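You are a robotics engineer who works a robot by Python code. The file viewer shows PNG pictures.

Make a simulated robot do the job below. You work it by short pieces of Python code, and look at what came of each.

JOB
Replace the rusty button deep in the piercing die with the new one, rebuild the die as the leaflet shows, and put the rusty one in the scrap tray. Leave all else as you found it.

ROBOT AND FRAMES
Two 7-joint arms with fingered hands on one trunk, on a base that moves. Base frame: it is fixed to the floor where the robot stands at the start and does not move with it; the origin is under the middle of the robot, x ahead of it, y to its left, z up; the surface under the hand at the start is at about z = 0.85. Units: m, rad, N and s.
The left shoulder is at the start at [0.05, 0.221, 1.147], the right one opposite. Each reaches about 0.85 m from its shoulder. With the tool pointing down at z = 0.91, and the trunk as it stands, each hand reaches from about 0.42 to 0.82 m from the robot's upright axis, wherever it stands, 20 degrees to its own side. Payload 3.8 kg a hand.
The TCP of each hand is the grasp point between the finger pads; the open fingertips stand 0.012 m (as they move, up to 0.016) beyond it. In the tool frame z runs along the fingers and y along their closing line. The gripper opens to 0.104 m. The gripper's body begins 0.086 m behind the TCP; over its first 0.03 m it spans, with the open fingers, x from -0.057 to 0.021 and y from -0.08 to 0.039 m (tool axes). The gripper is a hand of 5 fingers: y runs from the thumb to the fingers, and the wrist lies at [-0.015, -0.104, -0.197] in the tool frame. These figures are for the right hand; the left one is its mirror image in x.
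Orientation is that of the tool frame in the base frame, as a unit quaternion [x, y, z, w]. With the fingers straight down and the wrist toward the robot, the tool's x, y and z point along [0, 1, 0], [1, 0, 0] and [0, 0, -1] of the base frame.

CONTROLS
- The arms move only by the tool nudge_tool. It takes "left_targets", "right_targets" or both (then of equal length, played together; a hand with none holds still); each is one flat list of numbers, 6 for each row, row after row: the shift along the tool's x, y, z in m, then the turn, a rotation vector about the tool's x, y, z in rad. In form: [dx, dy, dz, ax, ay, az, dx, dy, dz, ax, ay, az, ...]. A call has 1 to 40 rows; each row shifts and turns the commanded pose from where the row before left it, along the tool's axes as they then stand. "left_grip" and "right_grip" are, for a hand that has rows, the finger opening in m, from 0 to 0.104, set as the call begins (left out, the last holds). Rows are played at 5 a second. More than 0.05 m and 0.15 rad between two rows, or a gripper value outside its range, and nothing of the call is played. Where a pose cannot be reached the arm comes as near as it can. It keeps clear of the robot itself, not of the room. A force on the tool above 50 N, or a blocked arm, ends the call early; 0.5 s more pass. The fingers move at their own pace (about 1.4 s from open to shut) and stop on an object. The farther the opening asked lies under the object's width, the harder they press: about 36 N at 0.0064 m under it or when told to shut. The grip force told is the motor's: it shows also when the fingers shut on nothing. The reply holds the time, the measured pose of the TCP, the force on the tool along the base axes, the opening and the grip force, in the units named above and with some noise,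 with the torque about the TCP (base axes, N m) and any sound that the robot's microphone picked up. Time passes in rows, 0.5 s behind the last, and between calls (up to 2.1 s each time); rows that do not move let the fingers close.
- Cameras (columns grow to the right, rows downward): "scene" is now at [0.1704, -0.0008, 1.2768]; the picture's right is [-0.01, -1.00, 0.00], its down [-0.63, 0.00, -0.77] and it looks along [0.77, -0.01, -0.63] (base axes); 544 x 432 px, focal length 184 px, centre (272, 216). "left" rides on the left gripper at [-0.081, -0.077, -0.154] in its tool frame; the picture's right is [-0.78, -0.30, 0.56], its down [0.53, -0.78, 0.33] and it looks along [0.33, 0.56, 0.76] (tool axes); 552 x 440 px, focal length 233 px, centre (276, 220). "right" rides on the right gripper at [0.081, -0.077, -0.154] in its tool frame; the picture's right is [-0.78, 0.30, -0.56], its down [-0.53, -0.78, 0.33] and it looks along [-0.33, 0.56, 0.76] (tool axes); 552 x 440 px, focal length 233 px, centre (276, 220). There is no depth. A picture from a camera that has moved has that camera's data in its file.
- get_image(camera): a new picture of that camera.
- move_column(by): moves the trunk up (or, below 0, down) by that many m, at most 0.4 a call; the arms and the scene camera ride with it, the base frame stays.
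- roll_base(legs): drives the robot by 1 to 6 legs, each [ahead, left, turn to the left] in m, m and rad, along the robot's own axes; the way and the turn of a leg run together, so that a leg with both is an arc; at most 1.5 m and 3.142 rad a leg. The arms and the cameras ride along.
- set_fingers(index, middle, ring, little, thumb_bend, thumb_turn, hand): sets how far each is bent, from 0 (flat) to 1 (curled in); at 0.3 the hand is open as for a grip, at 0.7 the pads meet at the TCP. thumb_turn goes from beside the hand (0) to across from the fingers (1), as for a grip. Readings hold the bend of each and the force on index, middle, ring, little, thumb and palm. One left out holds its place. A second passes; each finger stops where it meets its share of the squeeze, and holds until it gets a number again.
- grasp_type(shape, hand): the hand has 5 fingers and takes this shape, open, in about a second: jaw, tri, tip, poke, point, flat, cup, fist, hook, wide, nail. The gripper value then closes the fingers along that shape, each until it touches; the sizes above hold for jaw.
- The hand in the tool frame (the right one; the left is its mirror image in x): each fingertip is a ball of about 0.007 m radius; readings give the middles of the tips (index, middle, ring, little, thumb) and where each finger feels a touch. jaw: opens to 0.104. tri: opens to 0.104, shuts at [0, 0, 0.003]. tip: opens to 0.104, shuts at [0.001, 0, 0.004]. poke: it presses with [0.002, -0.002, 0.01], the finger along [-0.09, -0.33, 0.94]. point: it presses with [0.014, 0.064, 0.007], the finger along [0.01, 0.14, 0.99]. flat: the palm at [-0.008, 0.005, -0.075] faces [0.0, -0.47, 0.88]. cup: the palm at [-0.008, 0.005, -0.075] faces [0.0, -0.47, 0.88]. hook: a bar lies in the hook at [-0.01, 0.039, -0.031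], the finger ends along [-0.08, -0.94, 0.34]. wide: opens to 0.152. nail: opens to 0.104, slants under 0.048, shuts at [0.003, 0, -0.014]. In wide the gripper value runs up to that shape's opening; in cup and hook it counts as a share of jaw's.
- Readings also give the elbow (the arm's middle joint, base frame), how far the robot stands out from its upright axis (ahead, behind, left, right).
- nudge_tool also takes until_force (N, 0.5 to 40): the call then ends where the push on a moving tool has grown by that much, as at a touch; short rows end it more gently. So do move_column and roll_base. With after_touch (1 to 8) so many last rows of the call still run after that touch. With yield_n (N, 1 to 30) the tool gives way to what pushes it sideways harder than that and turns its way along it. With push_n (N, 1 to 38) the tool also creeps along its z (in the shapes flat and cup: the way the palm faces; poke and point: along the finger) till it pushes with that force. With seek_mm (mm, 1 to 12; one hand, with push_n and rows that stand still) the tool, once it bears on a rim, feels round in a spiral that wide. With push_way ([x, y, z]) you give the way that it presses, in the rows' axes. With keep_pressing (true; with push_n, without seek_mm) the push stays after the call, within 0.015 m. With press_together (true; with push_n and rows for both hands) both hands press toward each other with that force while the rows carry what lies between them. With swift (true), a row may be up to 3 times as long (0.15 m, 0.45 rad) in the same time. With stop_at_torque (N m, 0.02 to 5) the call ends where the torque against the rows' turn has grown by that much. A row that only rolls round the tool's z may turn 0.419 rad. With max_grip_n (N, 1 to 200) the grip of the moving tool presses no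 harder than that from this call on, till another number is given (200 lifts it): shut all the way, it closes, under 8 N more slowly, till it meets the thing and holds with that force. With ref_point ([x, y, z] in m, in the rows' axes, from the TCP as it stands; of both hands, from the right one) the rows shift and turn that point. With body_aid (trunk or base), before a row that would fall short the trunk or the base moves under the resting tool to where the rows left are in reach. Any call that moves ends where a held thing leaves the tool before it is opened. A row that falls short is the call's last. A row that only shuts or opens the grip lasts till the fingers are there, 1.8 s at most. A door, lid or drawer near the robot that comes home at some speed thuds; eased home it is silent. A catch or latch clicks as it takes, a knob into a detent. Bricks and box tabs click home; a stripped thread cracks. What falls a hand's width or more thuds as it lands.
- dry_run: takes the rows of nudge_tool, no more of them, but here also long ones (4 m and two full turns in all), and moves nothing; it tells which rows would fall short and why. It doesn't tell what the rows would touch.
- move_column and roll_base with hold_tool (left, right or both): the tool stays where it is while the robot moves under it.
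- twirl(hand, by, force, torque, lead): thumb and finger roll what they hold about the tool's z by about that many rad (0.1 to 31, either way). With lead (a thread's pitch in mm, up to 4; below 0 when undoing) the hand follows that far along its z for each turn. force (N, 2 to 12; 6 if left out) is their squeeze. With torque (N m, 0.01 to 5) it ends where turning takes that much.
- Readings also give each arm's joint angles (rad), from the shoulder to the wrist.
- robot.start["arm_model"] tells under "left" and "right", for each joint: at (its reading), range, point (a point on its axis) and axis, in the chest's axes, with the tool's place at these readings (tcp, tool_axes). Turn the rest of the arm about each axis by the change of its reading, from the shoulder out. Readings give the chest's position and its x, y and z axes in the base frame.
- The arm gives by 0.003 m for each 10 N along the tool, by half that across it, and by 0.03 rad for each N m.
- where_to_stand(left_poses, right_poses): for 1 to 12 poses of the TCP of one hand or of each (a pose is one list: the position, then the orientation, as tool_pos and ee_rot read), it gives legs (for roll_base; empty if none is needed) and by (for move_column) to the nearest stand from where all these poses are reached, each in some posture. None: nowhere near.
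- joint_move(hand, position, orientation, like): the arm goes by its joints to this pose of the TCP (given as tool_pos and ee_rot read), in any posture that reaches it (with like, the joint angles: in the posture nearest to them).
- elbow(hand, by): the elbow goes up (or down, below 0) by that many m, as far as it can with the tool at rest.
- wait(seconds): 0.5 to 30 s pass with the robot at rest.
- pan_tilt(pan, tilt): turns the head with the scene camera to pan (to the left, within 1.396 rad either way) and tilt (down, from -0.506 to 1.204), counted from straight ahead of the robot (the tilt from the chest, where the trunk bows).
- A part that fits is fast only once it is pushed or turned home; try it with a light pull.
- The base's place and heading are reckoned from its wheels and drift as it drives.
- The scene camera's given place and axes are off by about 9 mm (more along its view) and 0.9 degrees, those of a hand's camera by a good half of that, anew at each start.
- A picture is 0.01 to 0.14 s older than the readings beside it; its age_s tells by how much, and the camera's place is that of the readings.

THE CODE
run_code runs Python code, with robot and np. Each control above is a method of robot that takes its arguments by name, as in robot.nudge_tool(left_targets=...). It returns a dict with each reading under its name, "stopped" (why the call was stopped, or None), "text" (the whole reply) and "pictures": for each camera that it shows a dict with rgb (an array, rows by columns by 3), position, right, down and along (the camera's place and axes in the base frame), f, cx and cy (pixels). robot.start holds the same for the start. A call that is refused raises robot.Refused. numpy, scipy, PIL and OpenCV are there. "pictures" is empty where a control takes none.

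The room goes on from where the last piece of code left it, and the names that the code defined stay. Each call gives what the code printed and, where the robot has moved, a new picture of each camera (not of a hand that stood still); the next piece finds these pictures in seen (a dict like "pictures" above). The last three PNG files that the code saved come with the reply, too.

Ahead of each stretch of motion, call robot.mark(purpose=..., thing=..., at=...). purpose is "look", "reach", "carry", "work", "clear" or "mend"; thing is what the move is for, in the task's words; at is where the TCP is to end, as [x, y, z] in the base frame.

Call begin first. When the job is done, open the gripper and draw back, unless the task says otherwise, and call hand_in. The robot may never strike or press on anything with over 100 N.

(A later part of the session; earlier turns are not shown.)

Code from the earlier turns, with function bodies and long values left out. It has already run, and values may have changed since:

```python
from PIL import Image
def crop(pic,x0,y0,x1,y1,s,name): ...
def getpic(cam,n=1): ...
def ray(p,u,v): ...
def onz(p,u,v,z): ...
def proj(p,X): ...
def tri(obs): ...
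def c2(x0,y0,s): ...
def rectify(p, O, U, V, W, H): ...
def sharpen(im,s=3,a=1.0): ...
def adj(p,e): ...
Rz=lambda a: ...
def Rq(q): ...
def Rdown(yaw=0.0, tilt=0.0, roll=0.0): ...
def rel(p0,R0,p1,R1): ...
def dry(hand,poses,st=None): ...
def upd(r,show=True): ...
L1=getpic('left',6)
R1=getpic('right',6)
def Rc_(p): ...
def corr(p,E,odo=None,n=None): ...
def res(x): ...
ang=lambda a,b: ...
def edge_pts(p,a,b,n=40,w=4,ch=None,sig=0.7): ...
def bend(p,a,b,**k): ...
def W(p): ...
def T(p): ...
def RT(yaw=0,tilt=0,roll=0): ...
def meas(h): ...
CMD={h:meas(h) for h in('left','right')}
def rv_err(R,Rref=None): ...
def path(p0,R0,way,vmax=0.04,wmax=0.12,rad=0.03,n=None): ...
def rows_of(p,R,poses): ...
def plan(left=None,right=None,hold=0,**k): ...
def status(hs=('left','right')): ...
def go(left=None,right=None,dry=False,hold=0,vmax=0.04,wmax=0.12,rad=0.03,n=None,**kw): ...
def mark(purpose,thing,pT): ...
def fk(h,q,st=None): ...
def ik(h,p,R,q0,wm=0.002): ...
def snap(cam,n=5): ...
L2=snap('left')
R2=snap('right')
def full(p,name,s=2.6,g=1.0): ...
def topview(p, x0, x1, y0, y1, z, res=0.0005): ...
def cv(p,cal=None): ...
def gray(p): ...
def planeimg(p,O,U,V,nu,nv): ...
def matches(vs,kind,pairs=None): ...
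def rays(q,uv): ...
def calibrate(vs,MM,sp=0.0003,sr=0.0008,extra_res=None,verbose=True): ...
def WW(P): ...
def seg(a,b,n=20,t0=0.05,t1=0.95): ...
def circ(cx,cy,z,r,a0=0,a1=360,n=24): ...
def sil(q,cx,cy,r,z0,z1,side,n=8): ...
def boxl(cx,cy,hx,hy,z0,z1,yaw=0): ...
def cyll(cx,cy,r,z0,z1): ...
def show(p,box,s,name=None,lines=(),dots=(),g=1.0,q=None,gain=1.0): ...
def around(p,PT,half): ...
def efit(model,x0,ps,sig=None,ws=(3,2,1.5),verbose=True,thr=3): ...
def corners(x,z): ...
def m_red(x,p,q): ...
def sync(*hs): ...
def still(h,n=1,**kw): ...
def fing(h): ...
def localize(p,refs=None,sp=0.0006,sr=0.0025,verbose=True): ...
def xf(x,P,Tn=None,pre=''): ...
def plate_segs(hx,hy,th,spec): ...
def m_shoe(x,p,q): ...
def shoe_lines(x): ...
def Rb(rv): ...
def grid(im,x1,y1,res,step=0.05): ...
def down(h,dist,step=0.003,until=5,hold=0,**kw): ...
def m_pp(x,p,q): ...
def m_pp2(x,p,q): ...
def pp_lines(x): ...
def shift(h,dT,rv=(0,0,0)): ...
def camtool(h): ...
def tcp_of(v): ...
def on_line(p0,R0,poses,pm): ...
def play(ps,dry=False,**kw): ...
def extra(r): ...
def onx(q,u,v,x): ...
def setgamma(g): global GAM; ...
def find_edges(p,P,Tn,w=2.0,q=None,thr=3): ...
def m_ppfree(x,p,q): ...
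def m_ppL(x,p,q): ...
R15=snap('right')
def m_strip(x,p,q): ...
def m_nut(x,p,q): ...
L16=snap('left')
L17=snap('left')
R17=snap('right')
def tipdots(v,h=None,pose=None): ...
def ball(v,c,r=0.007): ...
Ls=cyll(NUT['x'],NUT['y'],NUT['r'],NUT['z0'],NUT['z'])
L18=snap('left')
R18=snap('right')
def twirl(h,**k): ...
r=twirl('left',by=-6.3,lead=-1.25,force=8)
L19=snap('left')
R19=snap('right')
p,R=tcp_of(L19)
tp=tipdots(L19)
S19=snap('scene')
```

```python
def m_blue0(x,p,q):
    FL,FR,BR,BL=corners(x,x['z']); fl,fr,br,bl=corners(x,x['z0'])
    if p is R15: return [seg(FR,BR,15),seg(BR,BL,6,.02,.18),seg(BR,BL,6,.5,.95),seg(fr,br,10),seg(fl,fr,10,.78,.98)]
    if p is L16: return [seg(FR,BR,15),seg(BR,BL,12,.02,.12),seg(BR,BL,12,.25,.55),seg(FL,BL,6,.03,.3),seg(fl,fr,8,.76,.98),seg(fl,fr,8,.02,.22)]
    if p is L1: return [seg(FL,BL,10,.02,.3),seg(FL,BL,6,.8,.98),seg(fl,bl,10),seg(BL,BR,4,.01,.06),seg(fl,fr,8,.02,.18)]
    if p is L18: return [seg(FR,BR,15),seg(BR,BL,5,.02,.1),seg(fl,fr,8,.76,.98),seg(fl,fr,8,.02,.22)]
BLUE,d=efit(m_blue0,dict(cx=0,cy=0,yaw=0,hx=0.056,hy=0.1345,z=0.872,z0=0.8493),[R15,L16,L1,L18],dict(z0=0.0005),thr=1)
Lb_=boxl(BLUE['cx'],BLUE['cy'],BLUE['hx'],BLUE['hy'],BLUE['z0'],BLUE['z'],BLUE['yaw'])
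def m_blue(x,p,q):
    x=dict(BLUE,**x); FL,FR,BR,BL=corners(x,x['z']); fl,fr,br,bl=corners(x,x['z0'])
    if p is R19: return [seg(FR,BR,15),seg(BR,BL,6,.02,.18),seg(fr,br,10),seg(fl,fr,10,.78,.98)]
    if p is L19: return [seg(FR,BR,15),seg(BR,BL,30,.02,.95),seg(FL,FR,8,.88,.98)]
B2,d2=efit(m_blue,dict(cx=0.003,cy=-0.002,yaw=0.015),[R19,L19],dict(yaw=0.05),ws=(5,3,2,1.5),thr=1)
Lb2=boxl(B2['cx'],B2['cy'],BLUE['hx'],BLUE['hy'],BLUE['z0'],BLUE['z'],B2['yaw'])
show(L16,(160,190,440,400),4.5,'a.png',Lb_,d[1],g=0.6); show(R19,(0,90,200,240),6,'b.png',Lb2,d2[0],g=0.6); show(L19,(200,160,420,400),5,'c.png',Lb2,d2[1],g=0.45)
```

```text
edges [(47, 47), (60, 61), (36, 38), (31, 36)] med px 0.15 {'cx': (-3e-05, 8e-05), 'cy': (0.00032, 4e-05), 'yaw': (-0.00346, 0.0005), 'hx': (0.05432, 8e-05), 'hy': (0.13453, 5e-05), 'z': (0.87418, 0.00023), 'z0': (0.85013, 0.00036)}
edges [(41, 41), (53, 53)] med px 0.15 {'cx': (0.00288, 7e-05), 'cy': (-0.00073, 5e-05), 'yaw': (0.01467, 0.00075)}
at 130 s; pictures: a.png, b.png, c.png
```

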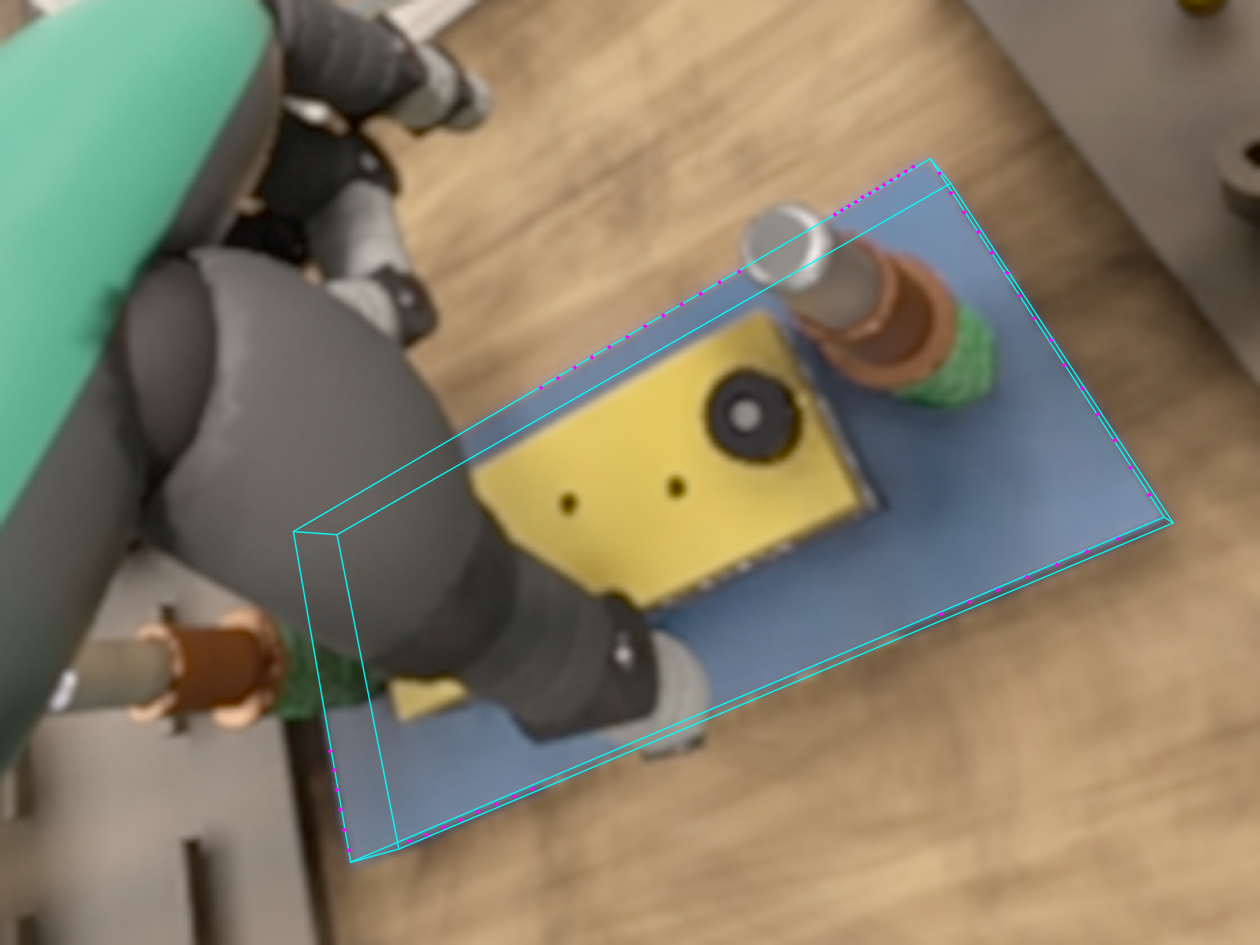

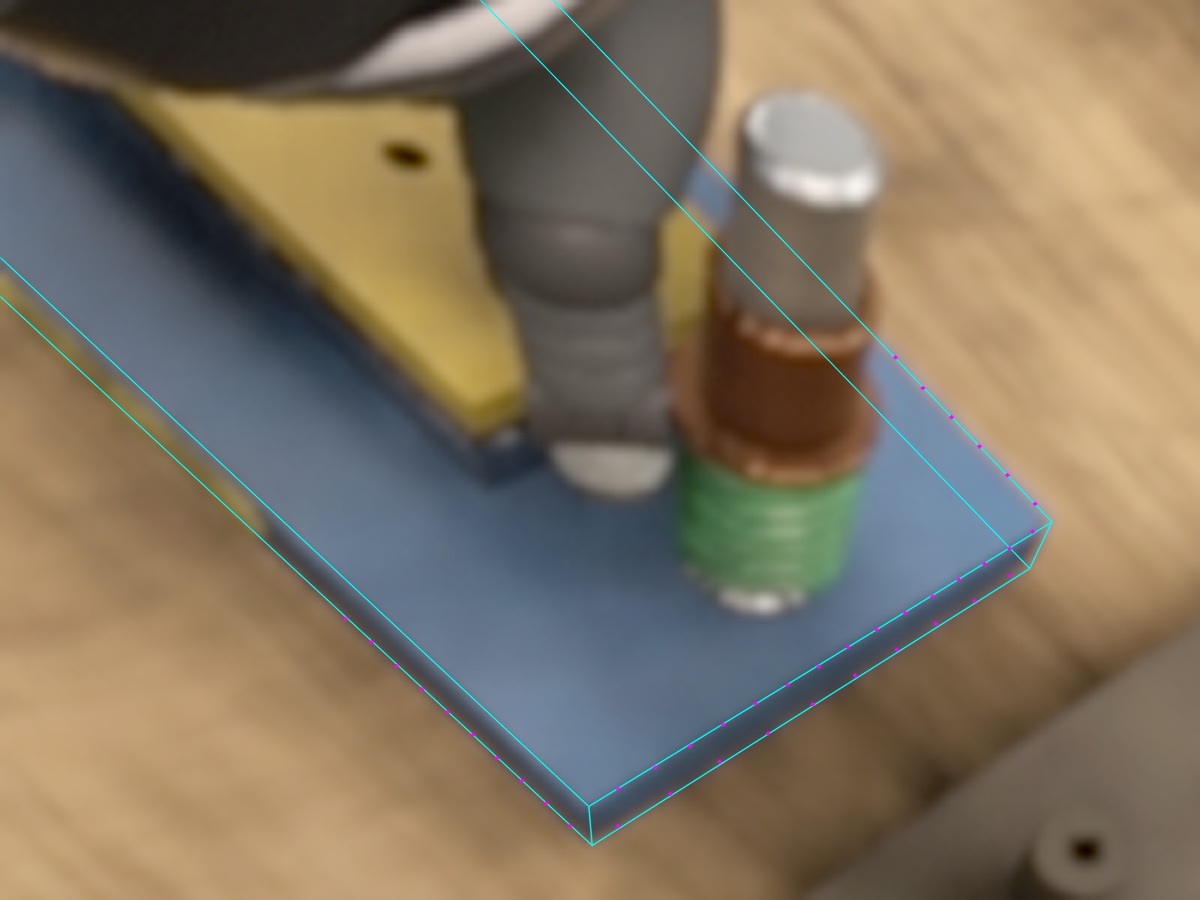

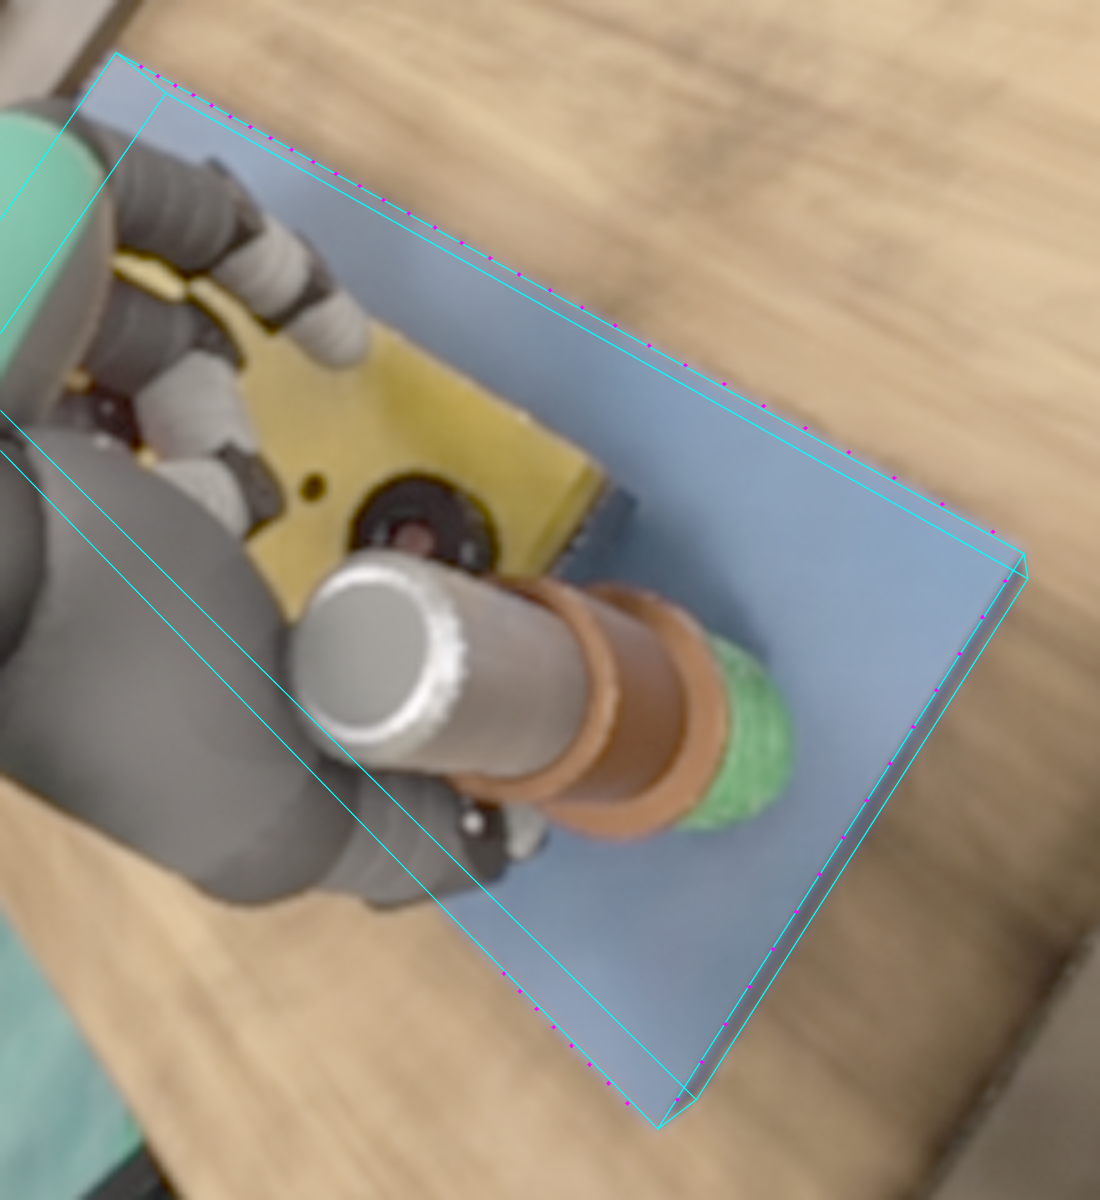

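```python
DIE=dict(x=B2['cx']-BLUE['cx'],y=B2['cy']-BLUE['cy'],yaw=B2['yaw']-BLUE['yaw'])
def DP(p): return np.array([DIE['x'],DIE['y'],0])+Rz(DIE['yaw'])@np.array(p,float)
sync('left')
NR=DP([-0.0002,-0.0634,0]); print(NR)
mark('mend','right stripper nut',[NR[0],NR[1],0.924])
r=go(left=[(W([NR[0],NR[1],0.9235]),RT(0.0))],wmax=0.14,left_grip=0.036,hold=1); fing('left')
L20=snap('left'); R20=snap('right'); localize(L20); localize(R20)
p,R=tcp_of(L20); print('cam tcp',T(p),rv_err(R))
def m_nutR(x,p,q):
    if p['cam']=='right': return [circ(x['x'],x['y'],x['z'],x['r'],0,130,14),circ(x['x'],x['y'],x['z']-x['h'],x['r'],200,300,10),circ(x['x'],x['y'],x['zs'],x['rs'],0,360,14)]
    return [circ(x['x'],x['y'],x['z'],x['r'],-20,100,14),circ(x['x'],x['y'],x['z']-x['h'],x['r'],190,300,10),circ(x['x'],x['y'],x['zs'],x['rs'],0,360,14)]
N0,d=efit(m_nutR,dict(x=0,y=-0.0634,z=0.9185,h=0.0112,r=0.0118,zs=0.9174,rs=0.0034),[L17,R17,L18,R18],thr=1)
N1,d=efit(m_nutR,dict(N0,x=NR[0],y=NR[1]),[L20,R20],thr=1)
Ls=cyll(N1['x'],N1['y'],N1['r'],N1['z']-N1['h'],N1['z'])
Image.fromarray(np.hstack([show(v,around(v,[c[0],c[1],0.915],28),12,g=0.5) for v,c in((L18,(0,-0.0634)),(L20,NR))])).save('a.png')
Image.fromarray(np.hstack([show(v,around(v,[c[0],c[1],0.915],28),12,g=0.5) for v,c in((R18,(0,-0.0634)),(R20,NR))])).save('b.png')
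```

```text
[ 0.0039 -0.0644  0.    ]
t 132.5 stopped: None {}
left T [ 0.0042 -0.064   0.9241] rot [-0.0022 -0.0039  0.0018] | meas-cmd [0.0004 0.0004 0.0006] [-0.0022 -0.0039  0.0018]
   F [-0.239   1.2818 -0.6   ] M [-0.0149 -0.0371  0.    ] w 0.0339 gf 0.0 tip ff [0.1, 0.0, 0.0, 0.1, 0.0, 0.0] q [1.785, 0.286, -1.703, 1.765, 0.96, -1.414, 1.573] elb [-0.1637  0.2719  1.1591]
tips [[0.0001, 0.0249, 0.0039], [0.0095, -0.0041, -0.0474], [0.0246, -0.0071, -0.0551], [0.036, -0.0079, -0.0607], [-0.0006, -0.0261, 0.0025]] touch None bend [0.56, 0.93, 0.95, 0.96, 0.57, 1.0]
loc left 108 553 dpos [ 0.0006  0.0005 -0.0005] drot [-0.0003  0.0004 -0.001 ] rms 0.62
loc right 230 535 dpos [0.0008 0.0016 0.0003] drot [-0.0019 -0.0001 -0.0011] rms 0.51
cam tcp [ 0.0049 -0.0637  0.9229] [-0.0015 -0.0041  0.0038]
edges [(38, 38), (38, 38), (38, 38), (38, 38)] med px 0.1 {'x': (-0.00052, 0.00027), 'y': (-0.06372, 0.00034), 'z': (0.91923, 0.00069), 'h': (0.01116, 0.00046), 'r': (0.0119, 0.00014), 'zs': (0.91806, 0.00061), 'rs': (0.00334, 4e-05)}
edges [(38, 38), (38, 38)] med px 0.09 {'x': (0.0027, 0.00047), 'y': (-0.06554, 0.00057), 'z': (0.92183, 0.00112), 'h': (0.01182, 0.0006), 'r': (0.0116, 0.00019), 'zs': (0.91967, 0.00103), 'rs': (0.00325, 7e-05)}
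at 133 s; pictures: scene, left, a.png, b.png
```

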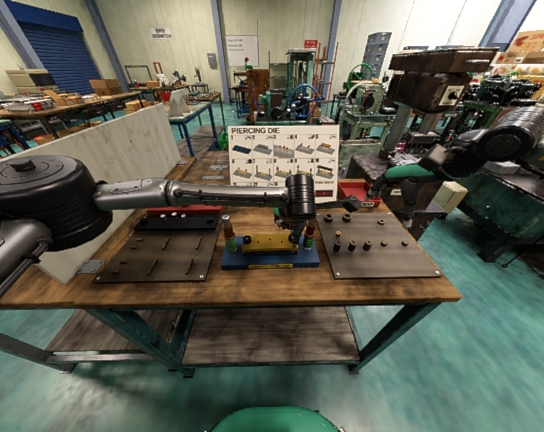

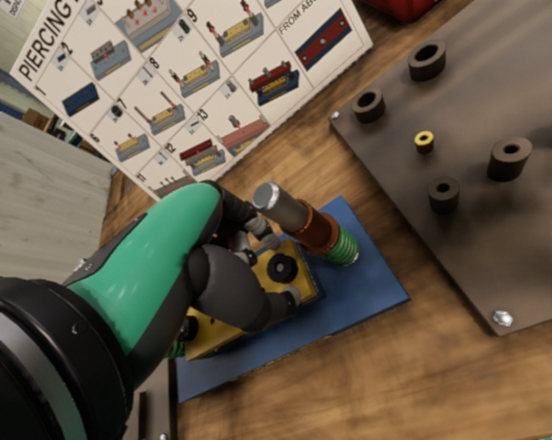

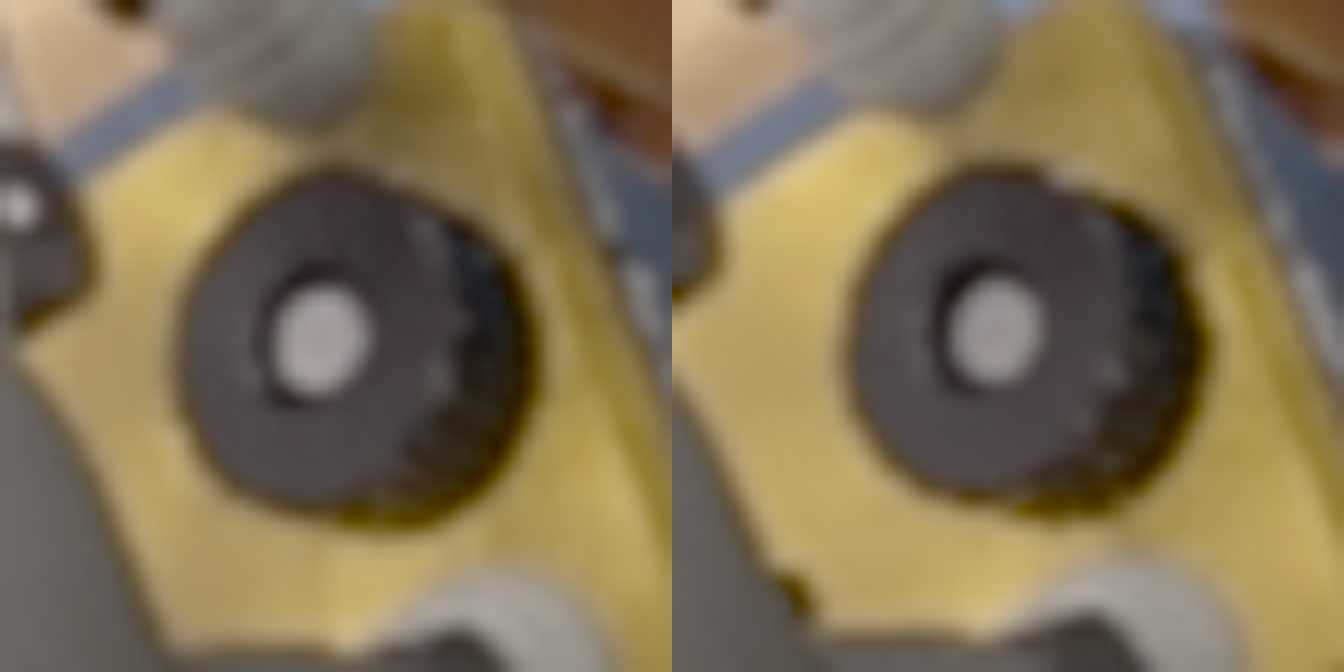

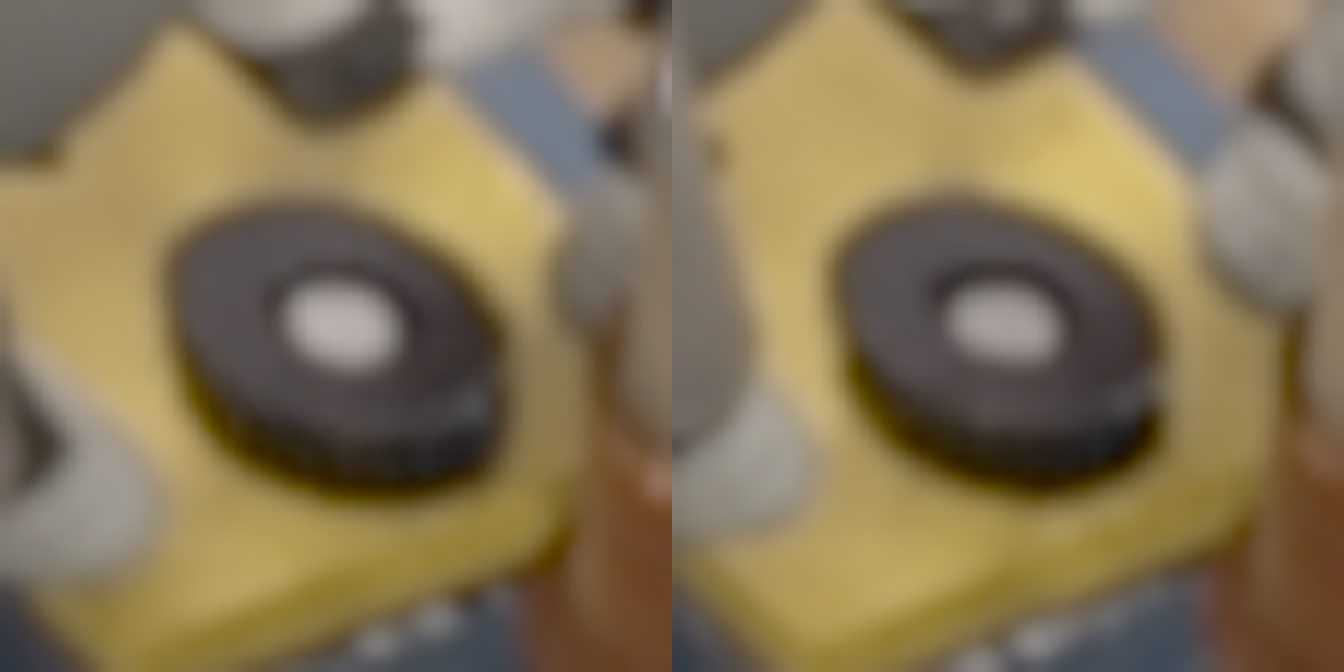

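```python
def crank_poses(h,c,r,turns,a0=0.0,per=12,off=None,z=None,R=None,pre=2):
    p,Rn=CMD[h]; R=Rn if R is None else R; z=p[2] if z is None else z; n=int(round(abs(turns)*per)); out=[]
    for i in [0]*pre+list(range(1,n+1)):
        a=a0+np.sign(turns)*2*np.pi*i/per
        q=W([c[0]+r*np.cos(a),c[1]+r*np.sin(a),0])-R@off; q[2]=z; out.append((q,R))
    return out
OFFL=np.array([-0.001,0.0262,0.0117]); cR=np.array([0.0033,-0.0648])
mark('work','right stripper nut',[-0.015,-0.064,0.935])
p0=crank_poses('left',cR,0.0077,0,off=OFFL,z=0.9335,pre=1)[0]
up=shift('left',[0,0,0.012])
r=play({'left':[shift('left',[0,0,0.007]),(up[0]*0.8+p0[0]*0.2+[0,0,0.001],p0[1]),(p0[0]+[0,0,0.002],p0[1]),p0]}); fing('left')
r=play({'left':crank_poses('left',cR,0.0077,2,off=OFFL,pre=3)},push_n=6); fing('left')
L21=snap('left'); R21=snap('right'); localize(L21); localize(R21)
p,R=tcp_of(L21); print('cam tcp',T(p),rv_err(R))
Image.fromarray(np.hstack([show(v,around(v,[cR[0],cR[1],0.915],28),12,g=0.5) for v in(L20,L21)])).save('a.png')
Image.fromarray(np.hstack([show(v,around(v,[cR[0],cR[1],0.915],28),12,g=0.5) for v in(R20,R21)])).save('b.png')
```

```text
t 133.7 stopped: None {}
left T [-0.0146 -0.0626  0.9346] rot [-0.0022 -0.0039  0.0046] | meas-cmd [0.0006 0.0012 0.0011] [-0.0022 -0.0039  0.0046]
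   F [0.6323 0.5002 0.8   ] M [-0.0019 -0.0316  0.01  ] w 0.0338 gf 0.0 tip ff [0.0, 0.0, 0.0, 0.0, 0.1, 0.0] q [1.838, 0.302, -1.702, 1.845, 0.998, -1.452, 1.62] elb [-0.1601  0.2747  1.1703]
tips [[0.0001, 0.0249, 0.0039], [0.0095, -0.0041, -0.0474], [0.0246, -0.0071, -0.0551], [0.036, -0.0079, -0.0607], [-0.0006, -0.0261, 0.0025]] touch None bend [0.56, 0.93, 0.95, 0.96, 0.57, 1.0]
t 139.6 stopped: None {}
left T [-0.0152 -0.0627  0.929 ] rot [ 0.0006 -0.0044  0.0046] | meas-cmd [0. 0. 0.] [ 0.0006 -0.0044  0.0046]
   F [-2.9648  3.3481  5.6   ] M [ 0.0073 -0.0891  0.04  ] w 0.0317 gf 0.0 tip ff [6.9, 0.0, 0.0, 0.1, 0.0, 0.0] q [1.81, 0.3, -1.688, 1.841, 0.974, -1.466, 1.613] elb [-0.1613  0.2755  1.161 ]
tips [[-0.001, 0.0193, 0.0026], [0.0095, -0.0041, -0.0474], [0.0246, -0.0071, -0.0551], [0.036, -0.0079, -0.0607], [-0.0006, -0.0261, 0.0025]] touch [[-0.004, 0.023, 0.0096], None, None, None, None] bend [0.61, 0.93, 0.95, 0.96, 0.57, 1.0]
loc left 106 572 dpos [0.0006 0.0017 0.    ] drot [-0.0011 -0.0017  0.0004] rms 0.58
loc right 290 536 dpos [0.0002 0.0005 0.0009] drot [ 0.0006  0.001  -0.0003] rms 0.48
cam tcp [-0.0149 -0.0623  0.9296] [ 0.0003 -0.0066  0.006 ]
at 140 s; pictures: scene, left, a.png, b.png
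```

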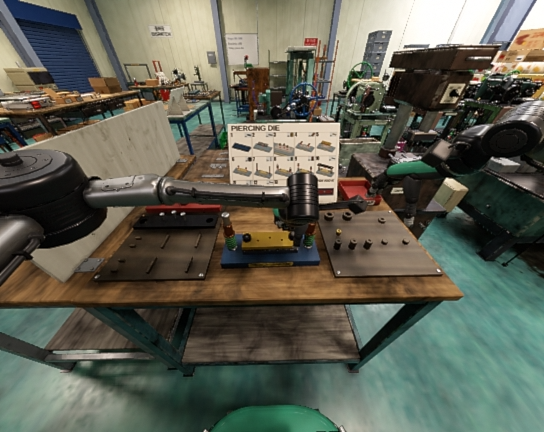

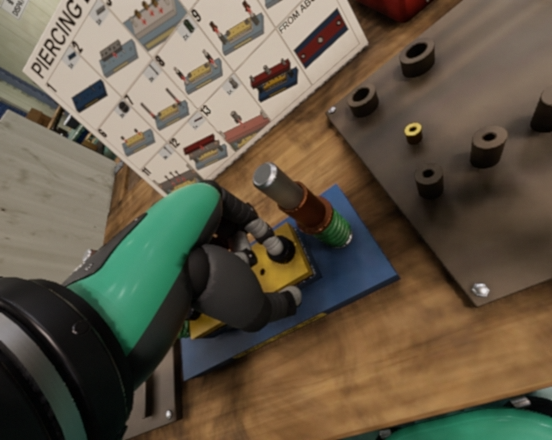

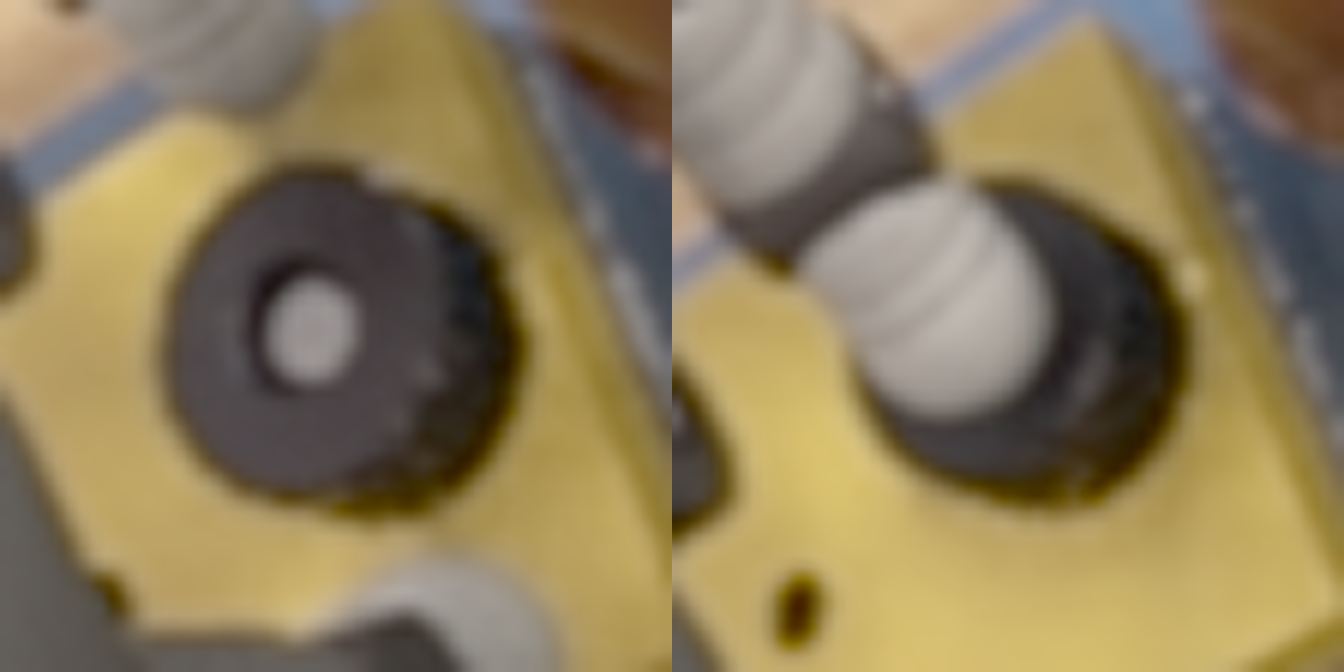

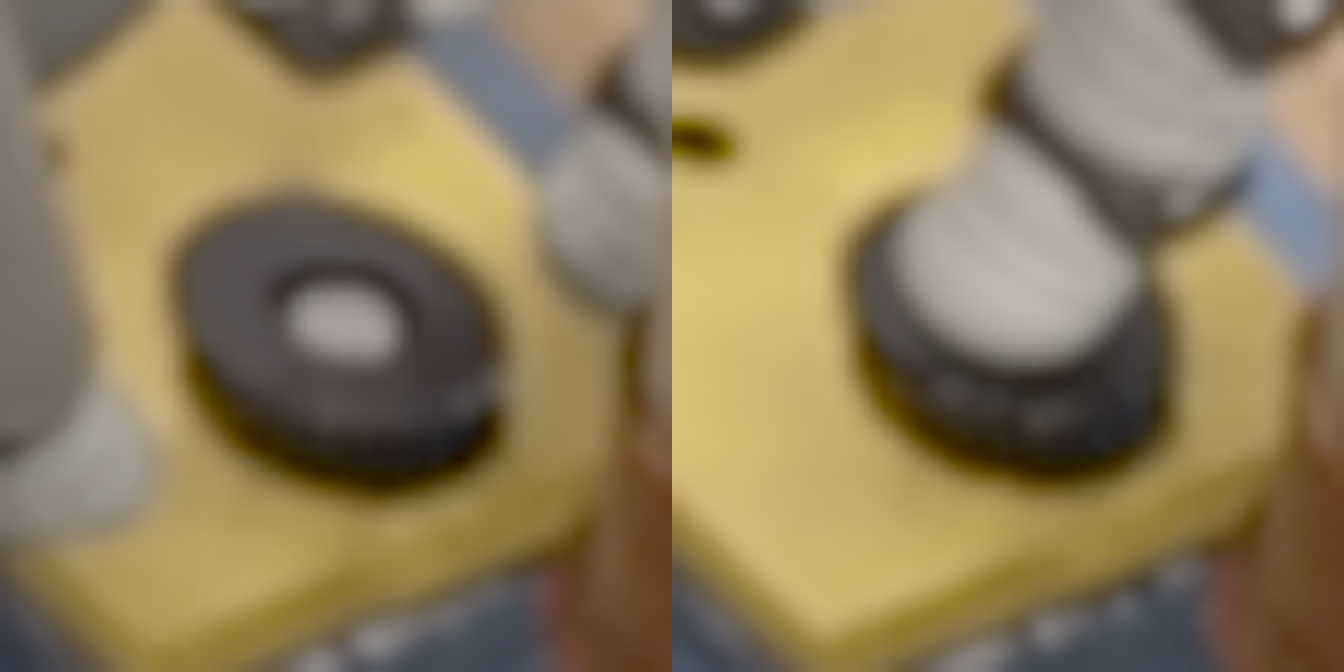

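```python
mark('work','right stripper nut',[cR[0],cR[1],0.9205])
def NP(c,z,yaw): return (W([c[0],c[1],z]),RT(yaw))
pc=T(CMD['left'][0])
poses=[(W([pc[0],pc[1],0.935]),RT()),NP((pc[0]+0.008,cR[1]),0.9365,-0.12),NP(cR,0.935,-0.25),NP(cR,0.929,-0.39),NP(cR,0.923,-0.53),NP(cR,0.921,-0.65),NP(cR,0.921,-0.65)]
r=play({'left':poses},left_grip=0.032); fing('left')
L22=snap('left'); R22=snap('right'); localize(L22); localize(R22)
p,R=tcp_of(L22); print('cam tcp',T(p),rv_err(R))
show(L22,(170,130,400,360),5,'a.png',g=0.6); show(R22,(0,20,200,220),6,'b.png',g=0.6)
```

```text
t 141.5 stopped: None {}
left T [ 0.0056 -0.0657  0.9188] rot [-0.0051 -0.0034 -0.6478] | meas-cmd [ 0.0023 -0.0009 -0.0022] [-0.0058 -0.0016  0.0022]
   F [0.0938 0.5012 0.6   ] M [-0.0316  0.0019 -0.02  ] w 0.0311 gf 0.0 tip ff [0.1, 0.0, 0.0, 0.0, 0.1, 0.0] q [1.749, 0.463, -1.672, 1.799, 1.105, -1.0, 0.85] elb [-0.1754  0.3235  1.1445]
tips [[-0.0011, 0.0237, 0.0054], [0.0095, -0.0041, -0.0474], [0.0246, -0.0071, -0.0551], [0.036, -0.0079, -0.0607], [-0.0001, -0.0242, 0.0031]] touch None bend [0.56, 0.93, 0.95, 0.96, 0.58, 1.0]
loc left 71 464 dpos [ 0.0016 -0.001   0.0005] drot [-0.002   0.001   0.0008] rms 0.6
loc right 204 535 dpos [ 0.0003 -0.0004  0.0002] drot [-0.0006  0.0001 -0.0003] rms 0.5
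cam tcp [ 0.0063 -0.0666  0.9193] [-0.0055 -0.005  -0.6482]
at 141 s; pictures: scene, left, a.png, b.png
```

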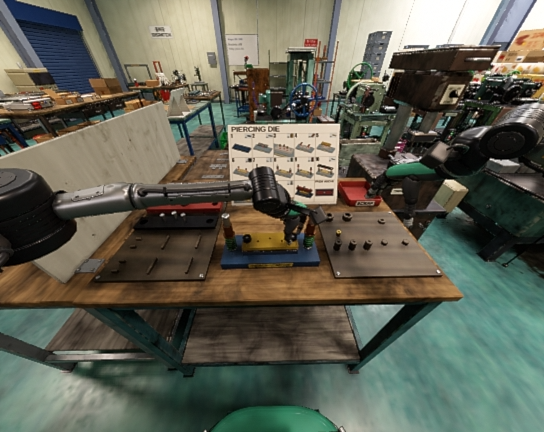

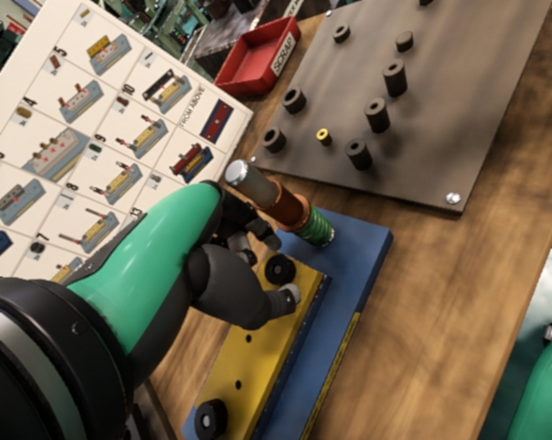

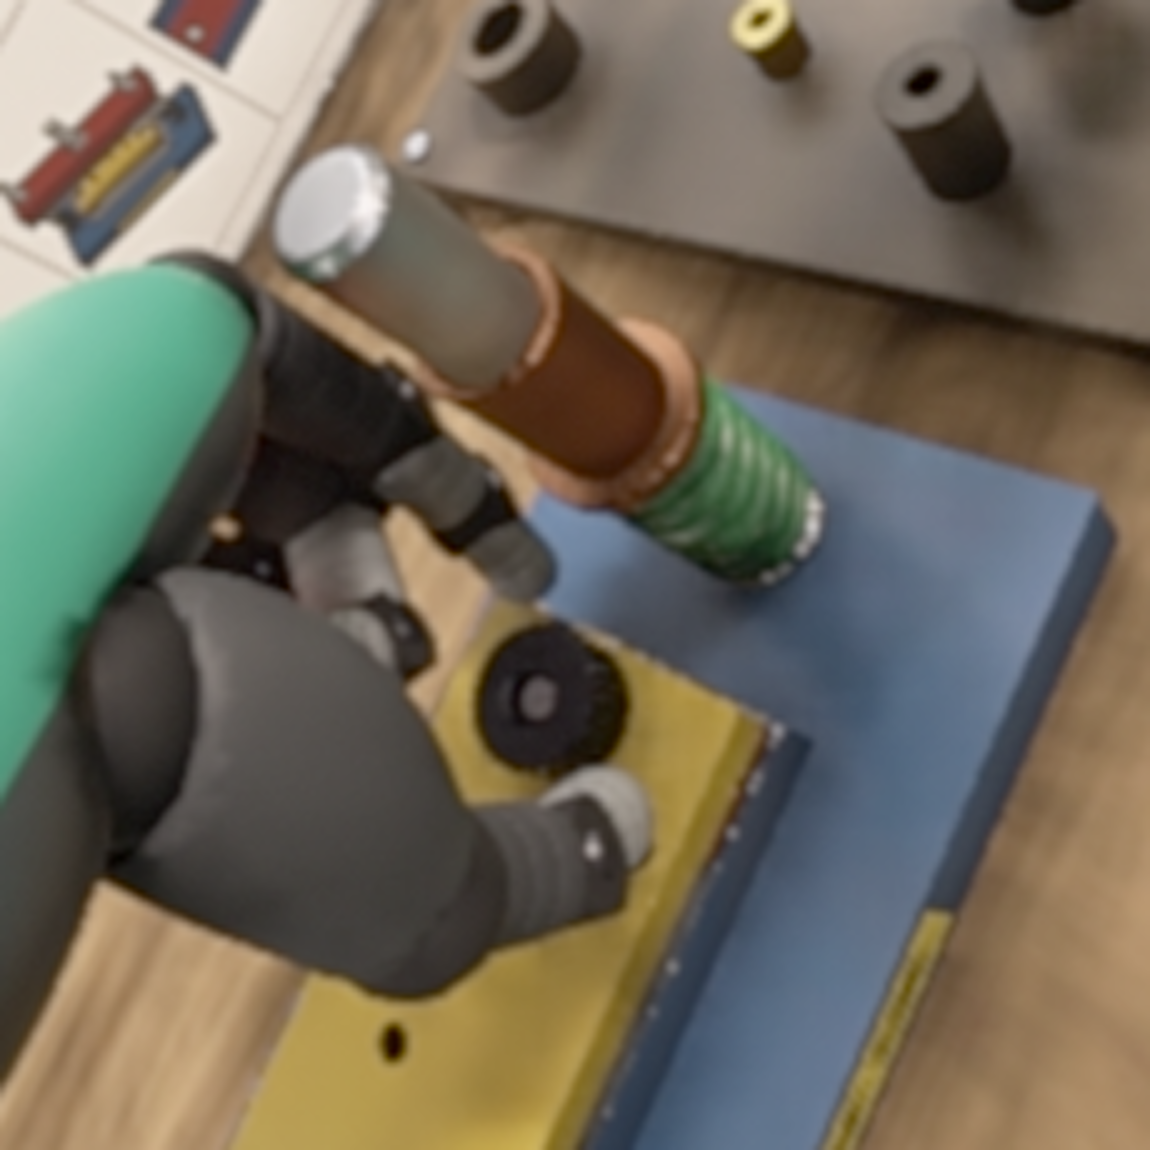

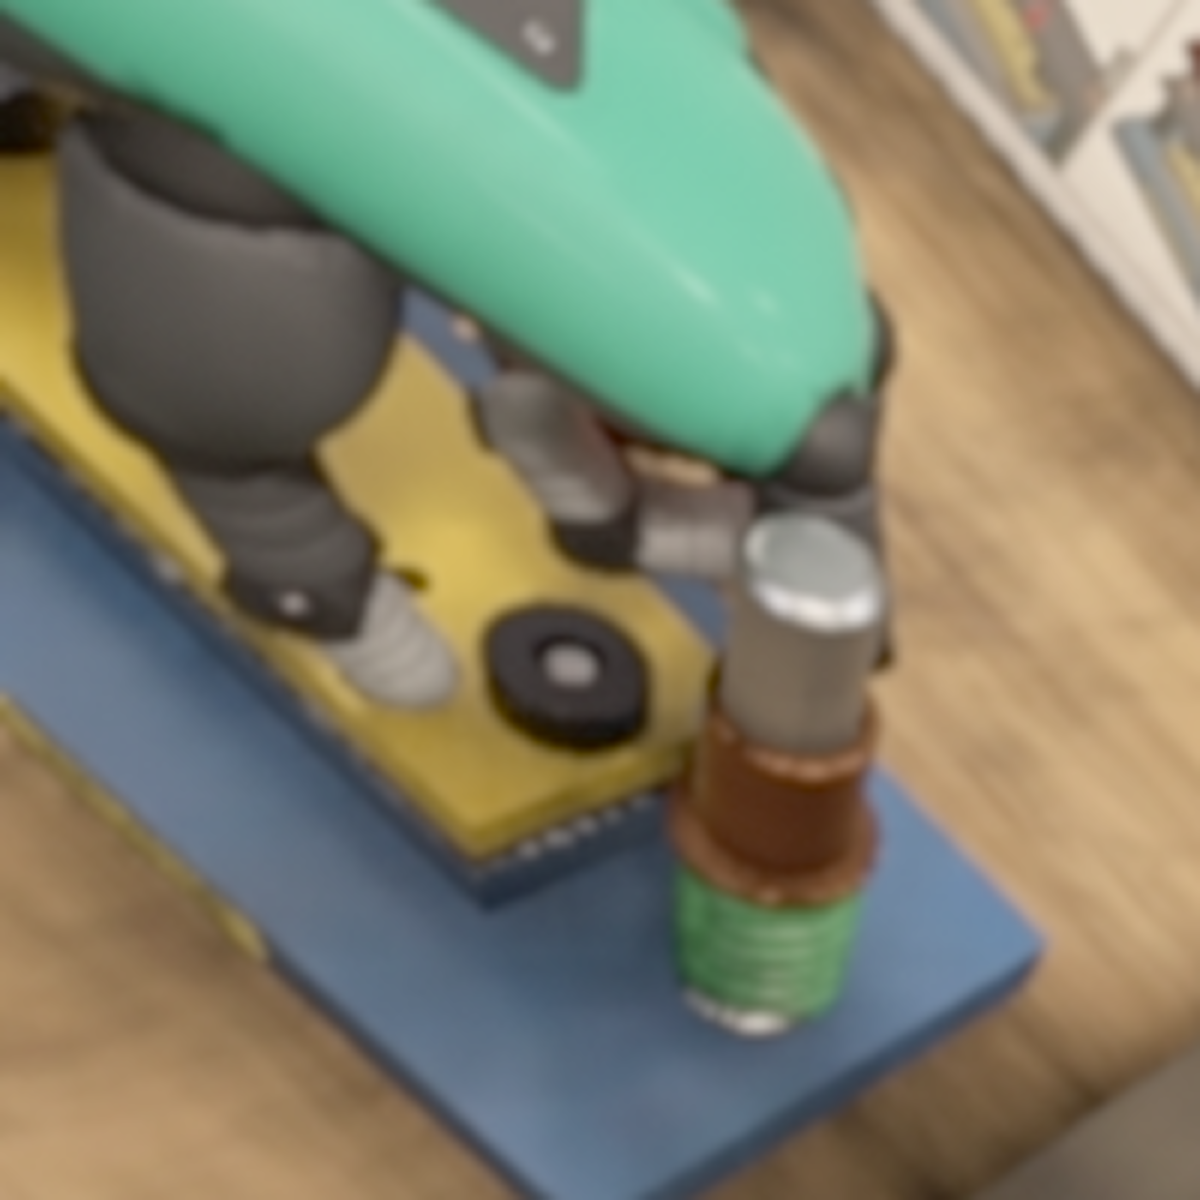

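```python
CMD['left']=(W([0.0058,-0.066,0.9192]),CMD['left'][1])
cR=np.array([0.0037,-0.0645])
def turn_rows(c,z0,z1,y0,y1,pre,n=4,post=0):
    w=np.array([0.8,1.2,1.2,0.8]) if n==4 else np.ones(n); s=np.cumsum(w)/w.sum()
    if abs(y1-y0)*w.max()/w.sum()>0.41: s=np.arange(1,n+1)/n
    return [NP(c,z0,y0)]*pre+[NP(c,z0+(z1-z0)*t,y0+(y1-y0)*t) for t in s]+[NP(c,z1,y1)]*post
ps=[NP(cR,0.9206,-0.65)]*3+turn_rows(cR,0.9206,0.9209,-0.65,0.68,0)
try:
    r=play({'left':ps},left_grip=0.0,max_grip_n=10); fing('left')
except robot.Refused as e: print('refused',e)
L23=snap('left'); R23=snap('right'); localize(L23); localize(R23)
p,R=tcp_of(L23); print('cam tcp',T(p),rv_err(R))
show(L23,(170,130,400,360),5,'a.png',g=0.6); show(R23,(0,20,200,220),6,'b.png',g=0.6)
```

```text
t 143.3 stopped: None {}
left T [ 0.0052 -0.0655  0.9215] rot [-0.0062 -0.0091  0.6848] | meas-cmd [ 0.0015 -0.001   0.0006] [-0.0027 -0.0104  0.0048]
   F [ 7.1055 -3.5045 -0.8   ] M [-0.0113 -0.0817 -0.02  ] w 0.018 gf 9.5 tip ff [12.1, 0.0, 0.0, 0.0, 8.5, 0.1] q [1.742, 0.052, -1.655, 1.508, 1.037, -1.827, 2.091] elb [-0.1542  0.2044  1.1418]
tips [[-0.001, 0.0173, 0.0039], [0.0091, -0.0034, -0.0549], [0.0253, -0.0067, -0.0631], [0.0363, -0.0071, -0.0678], [-0.0025, -0.0156, 0.0027]] touch [[0.0001, 0.013, 0.0039], None, None, None, [-0.0011, -0.01, 0.0036]] bend [0.62, 0.98, 1.0, 1.0, 0.63, 1.0]
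loc left 432 234 dpos [-0.0009  0.0014  0.0004] drot [-0.0012 -0.0014 -0.0007] rms 0.63
loc right 99 456 dpos [0.0002 0.0015 0.0006] drot [-0.0017  0.0004  0.0008] rms 0.56
cam tcp [ 0.0035 -0.0637  0.9202] [-0.0066 -0.0097  0.6835]
at 143 s; pictures: scene, left, a.png, b.png
```

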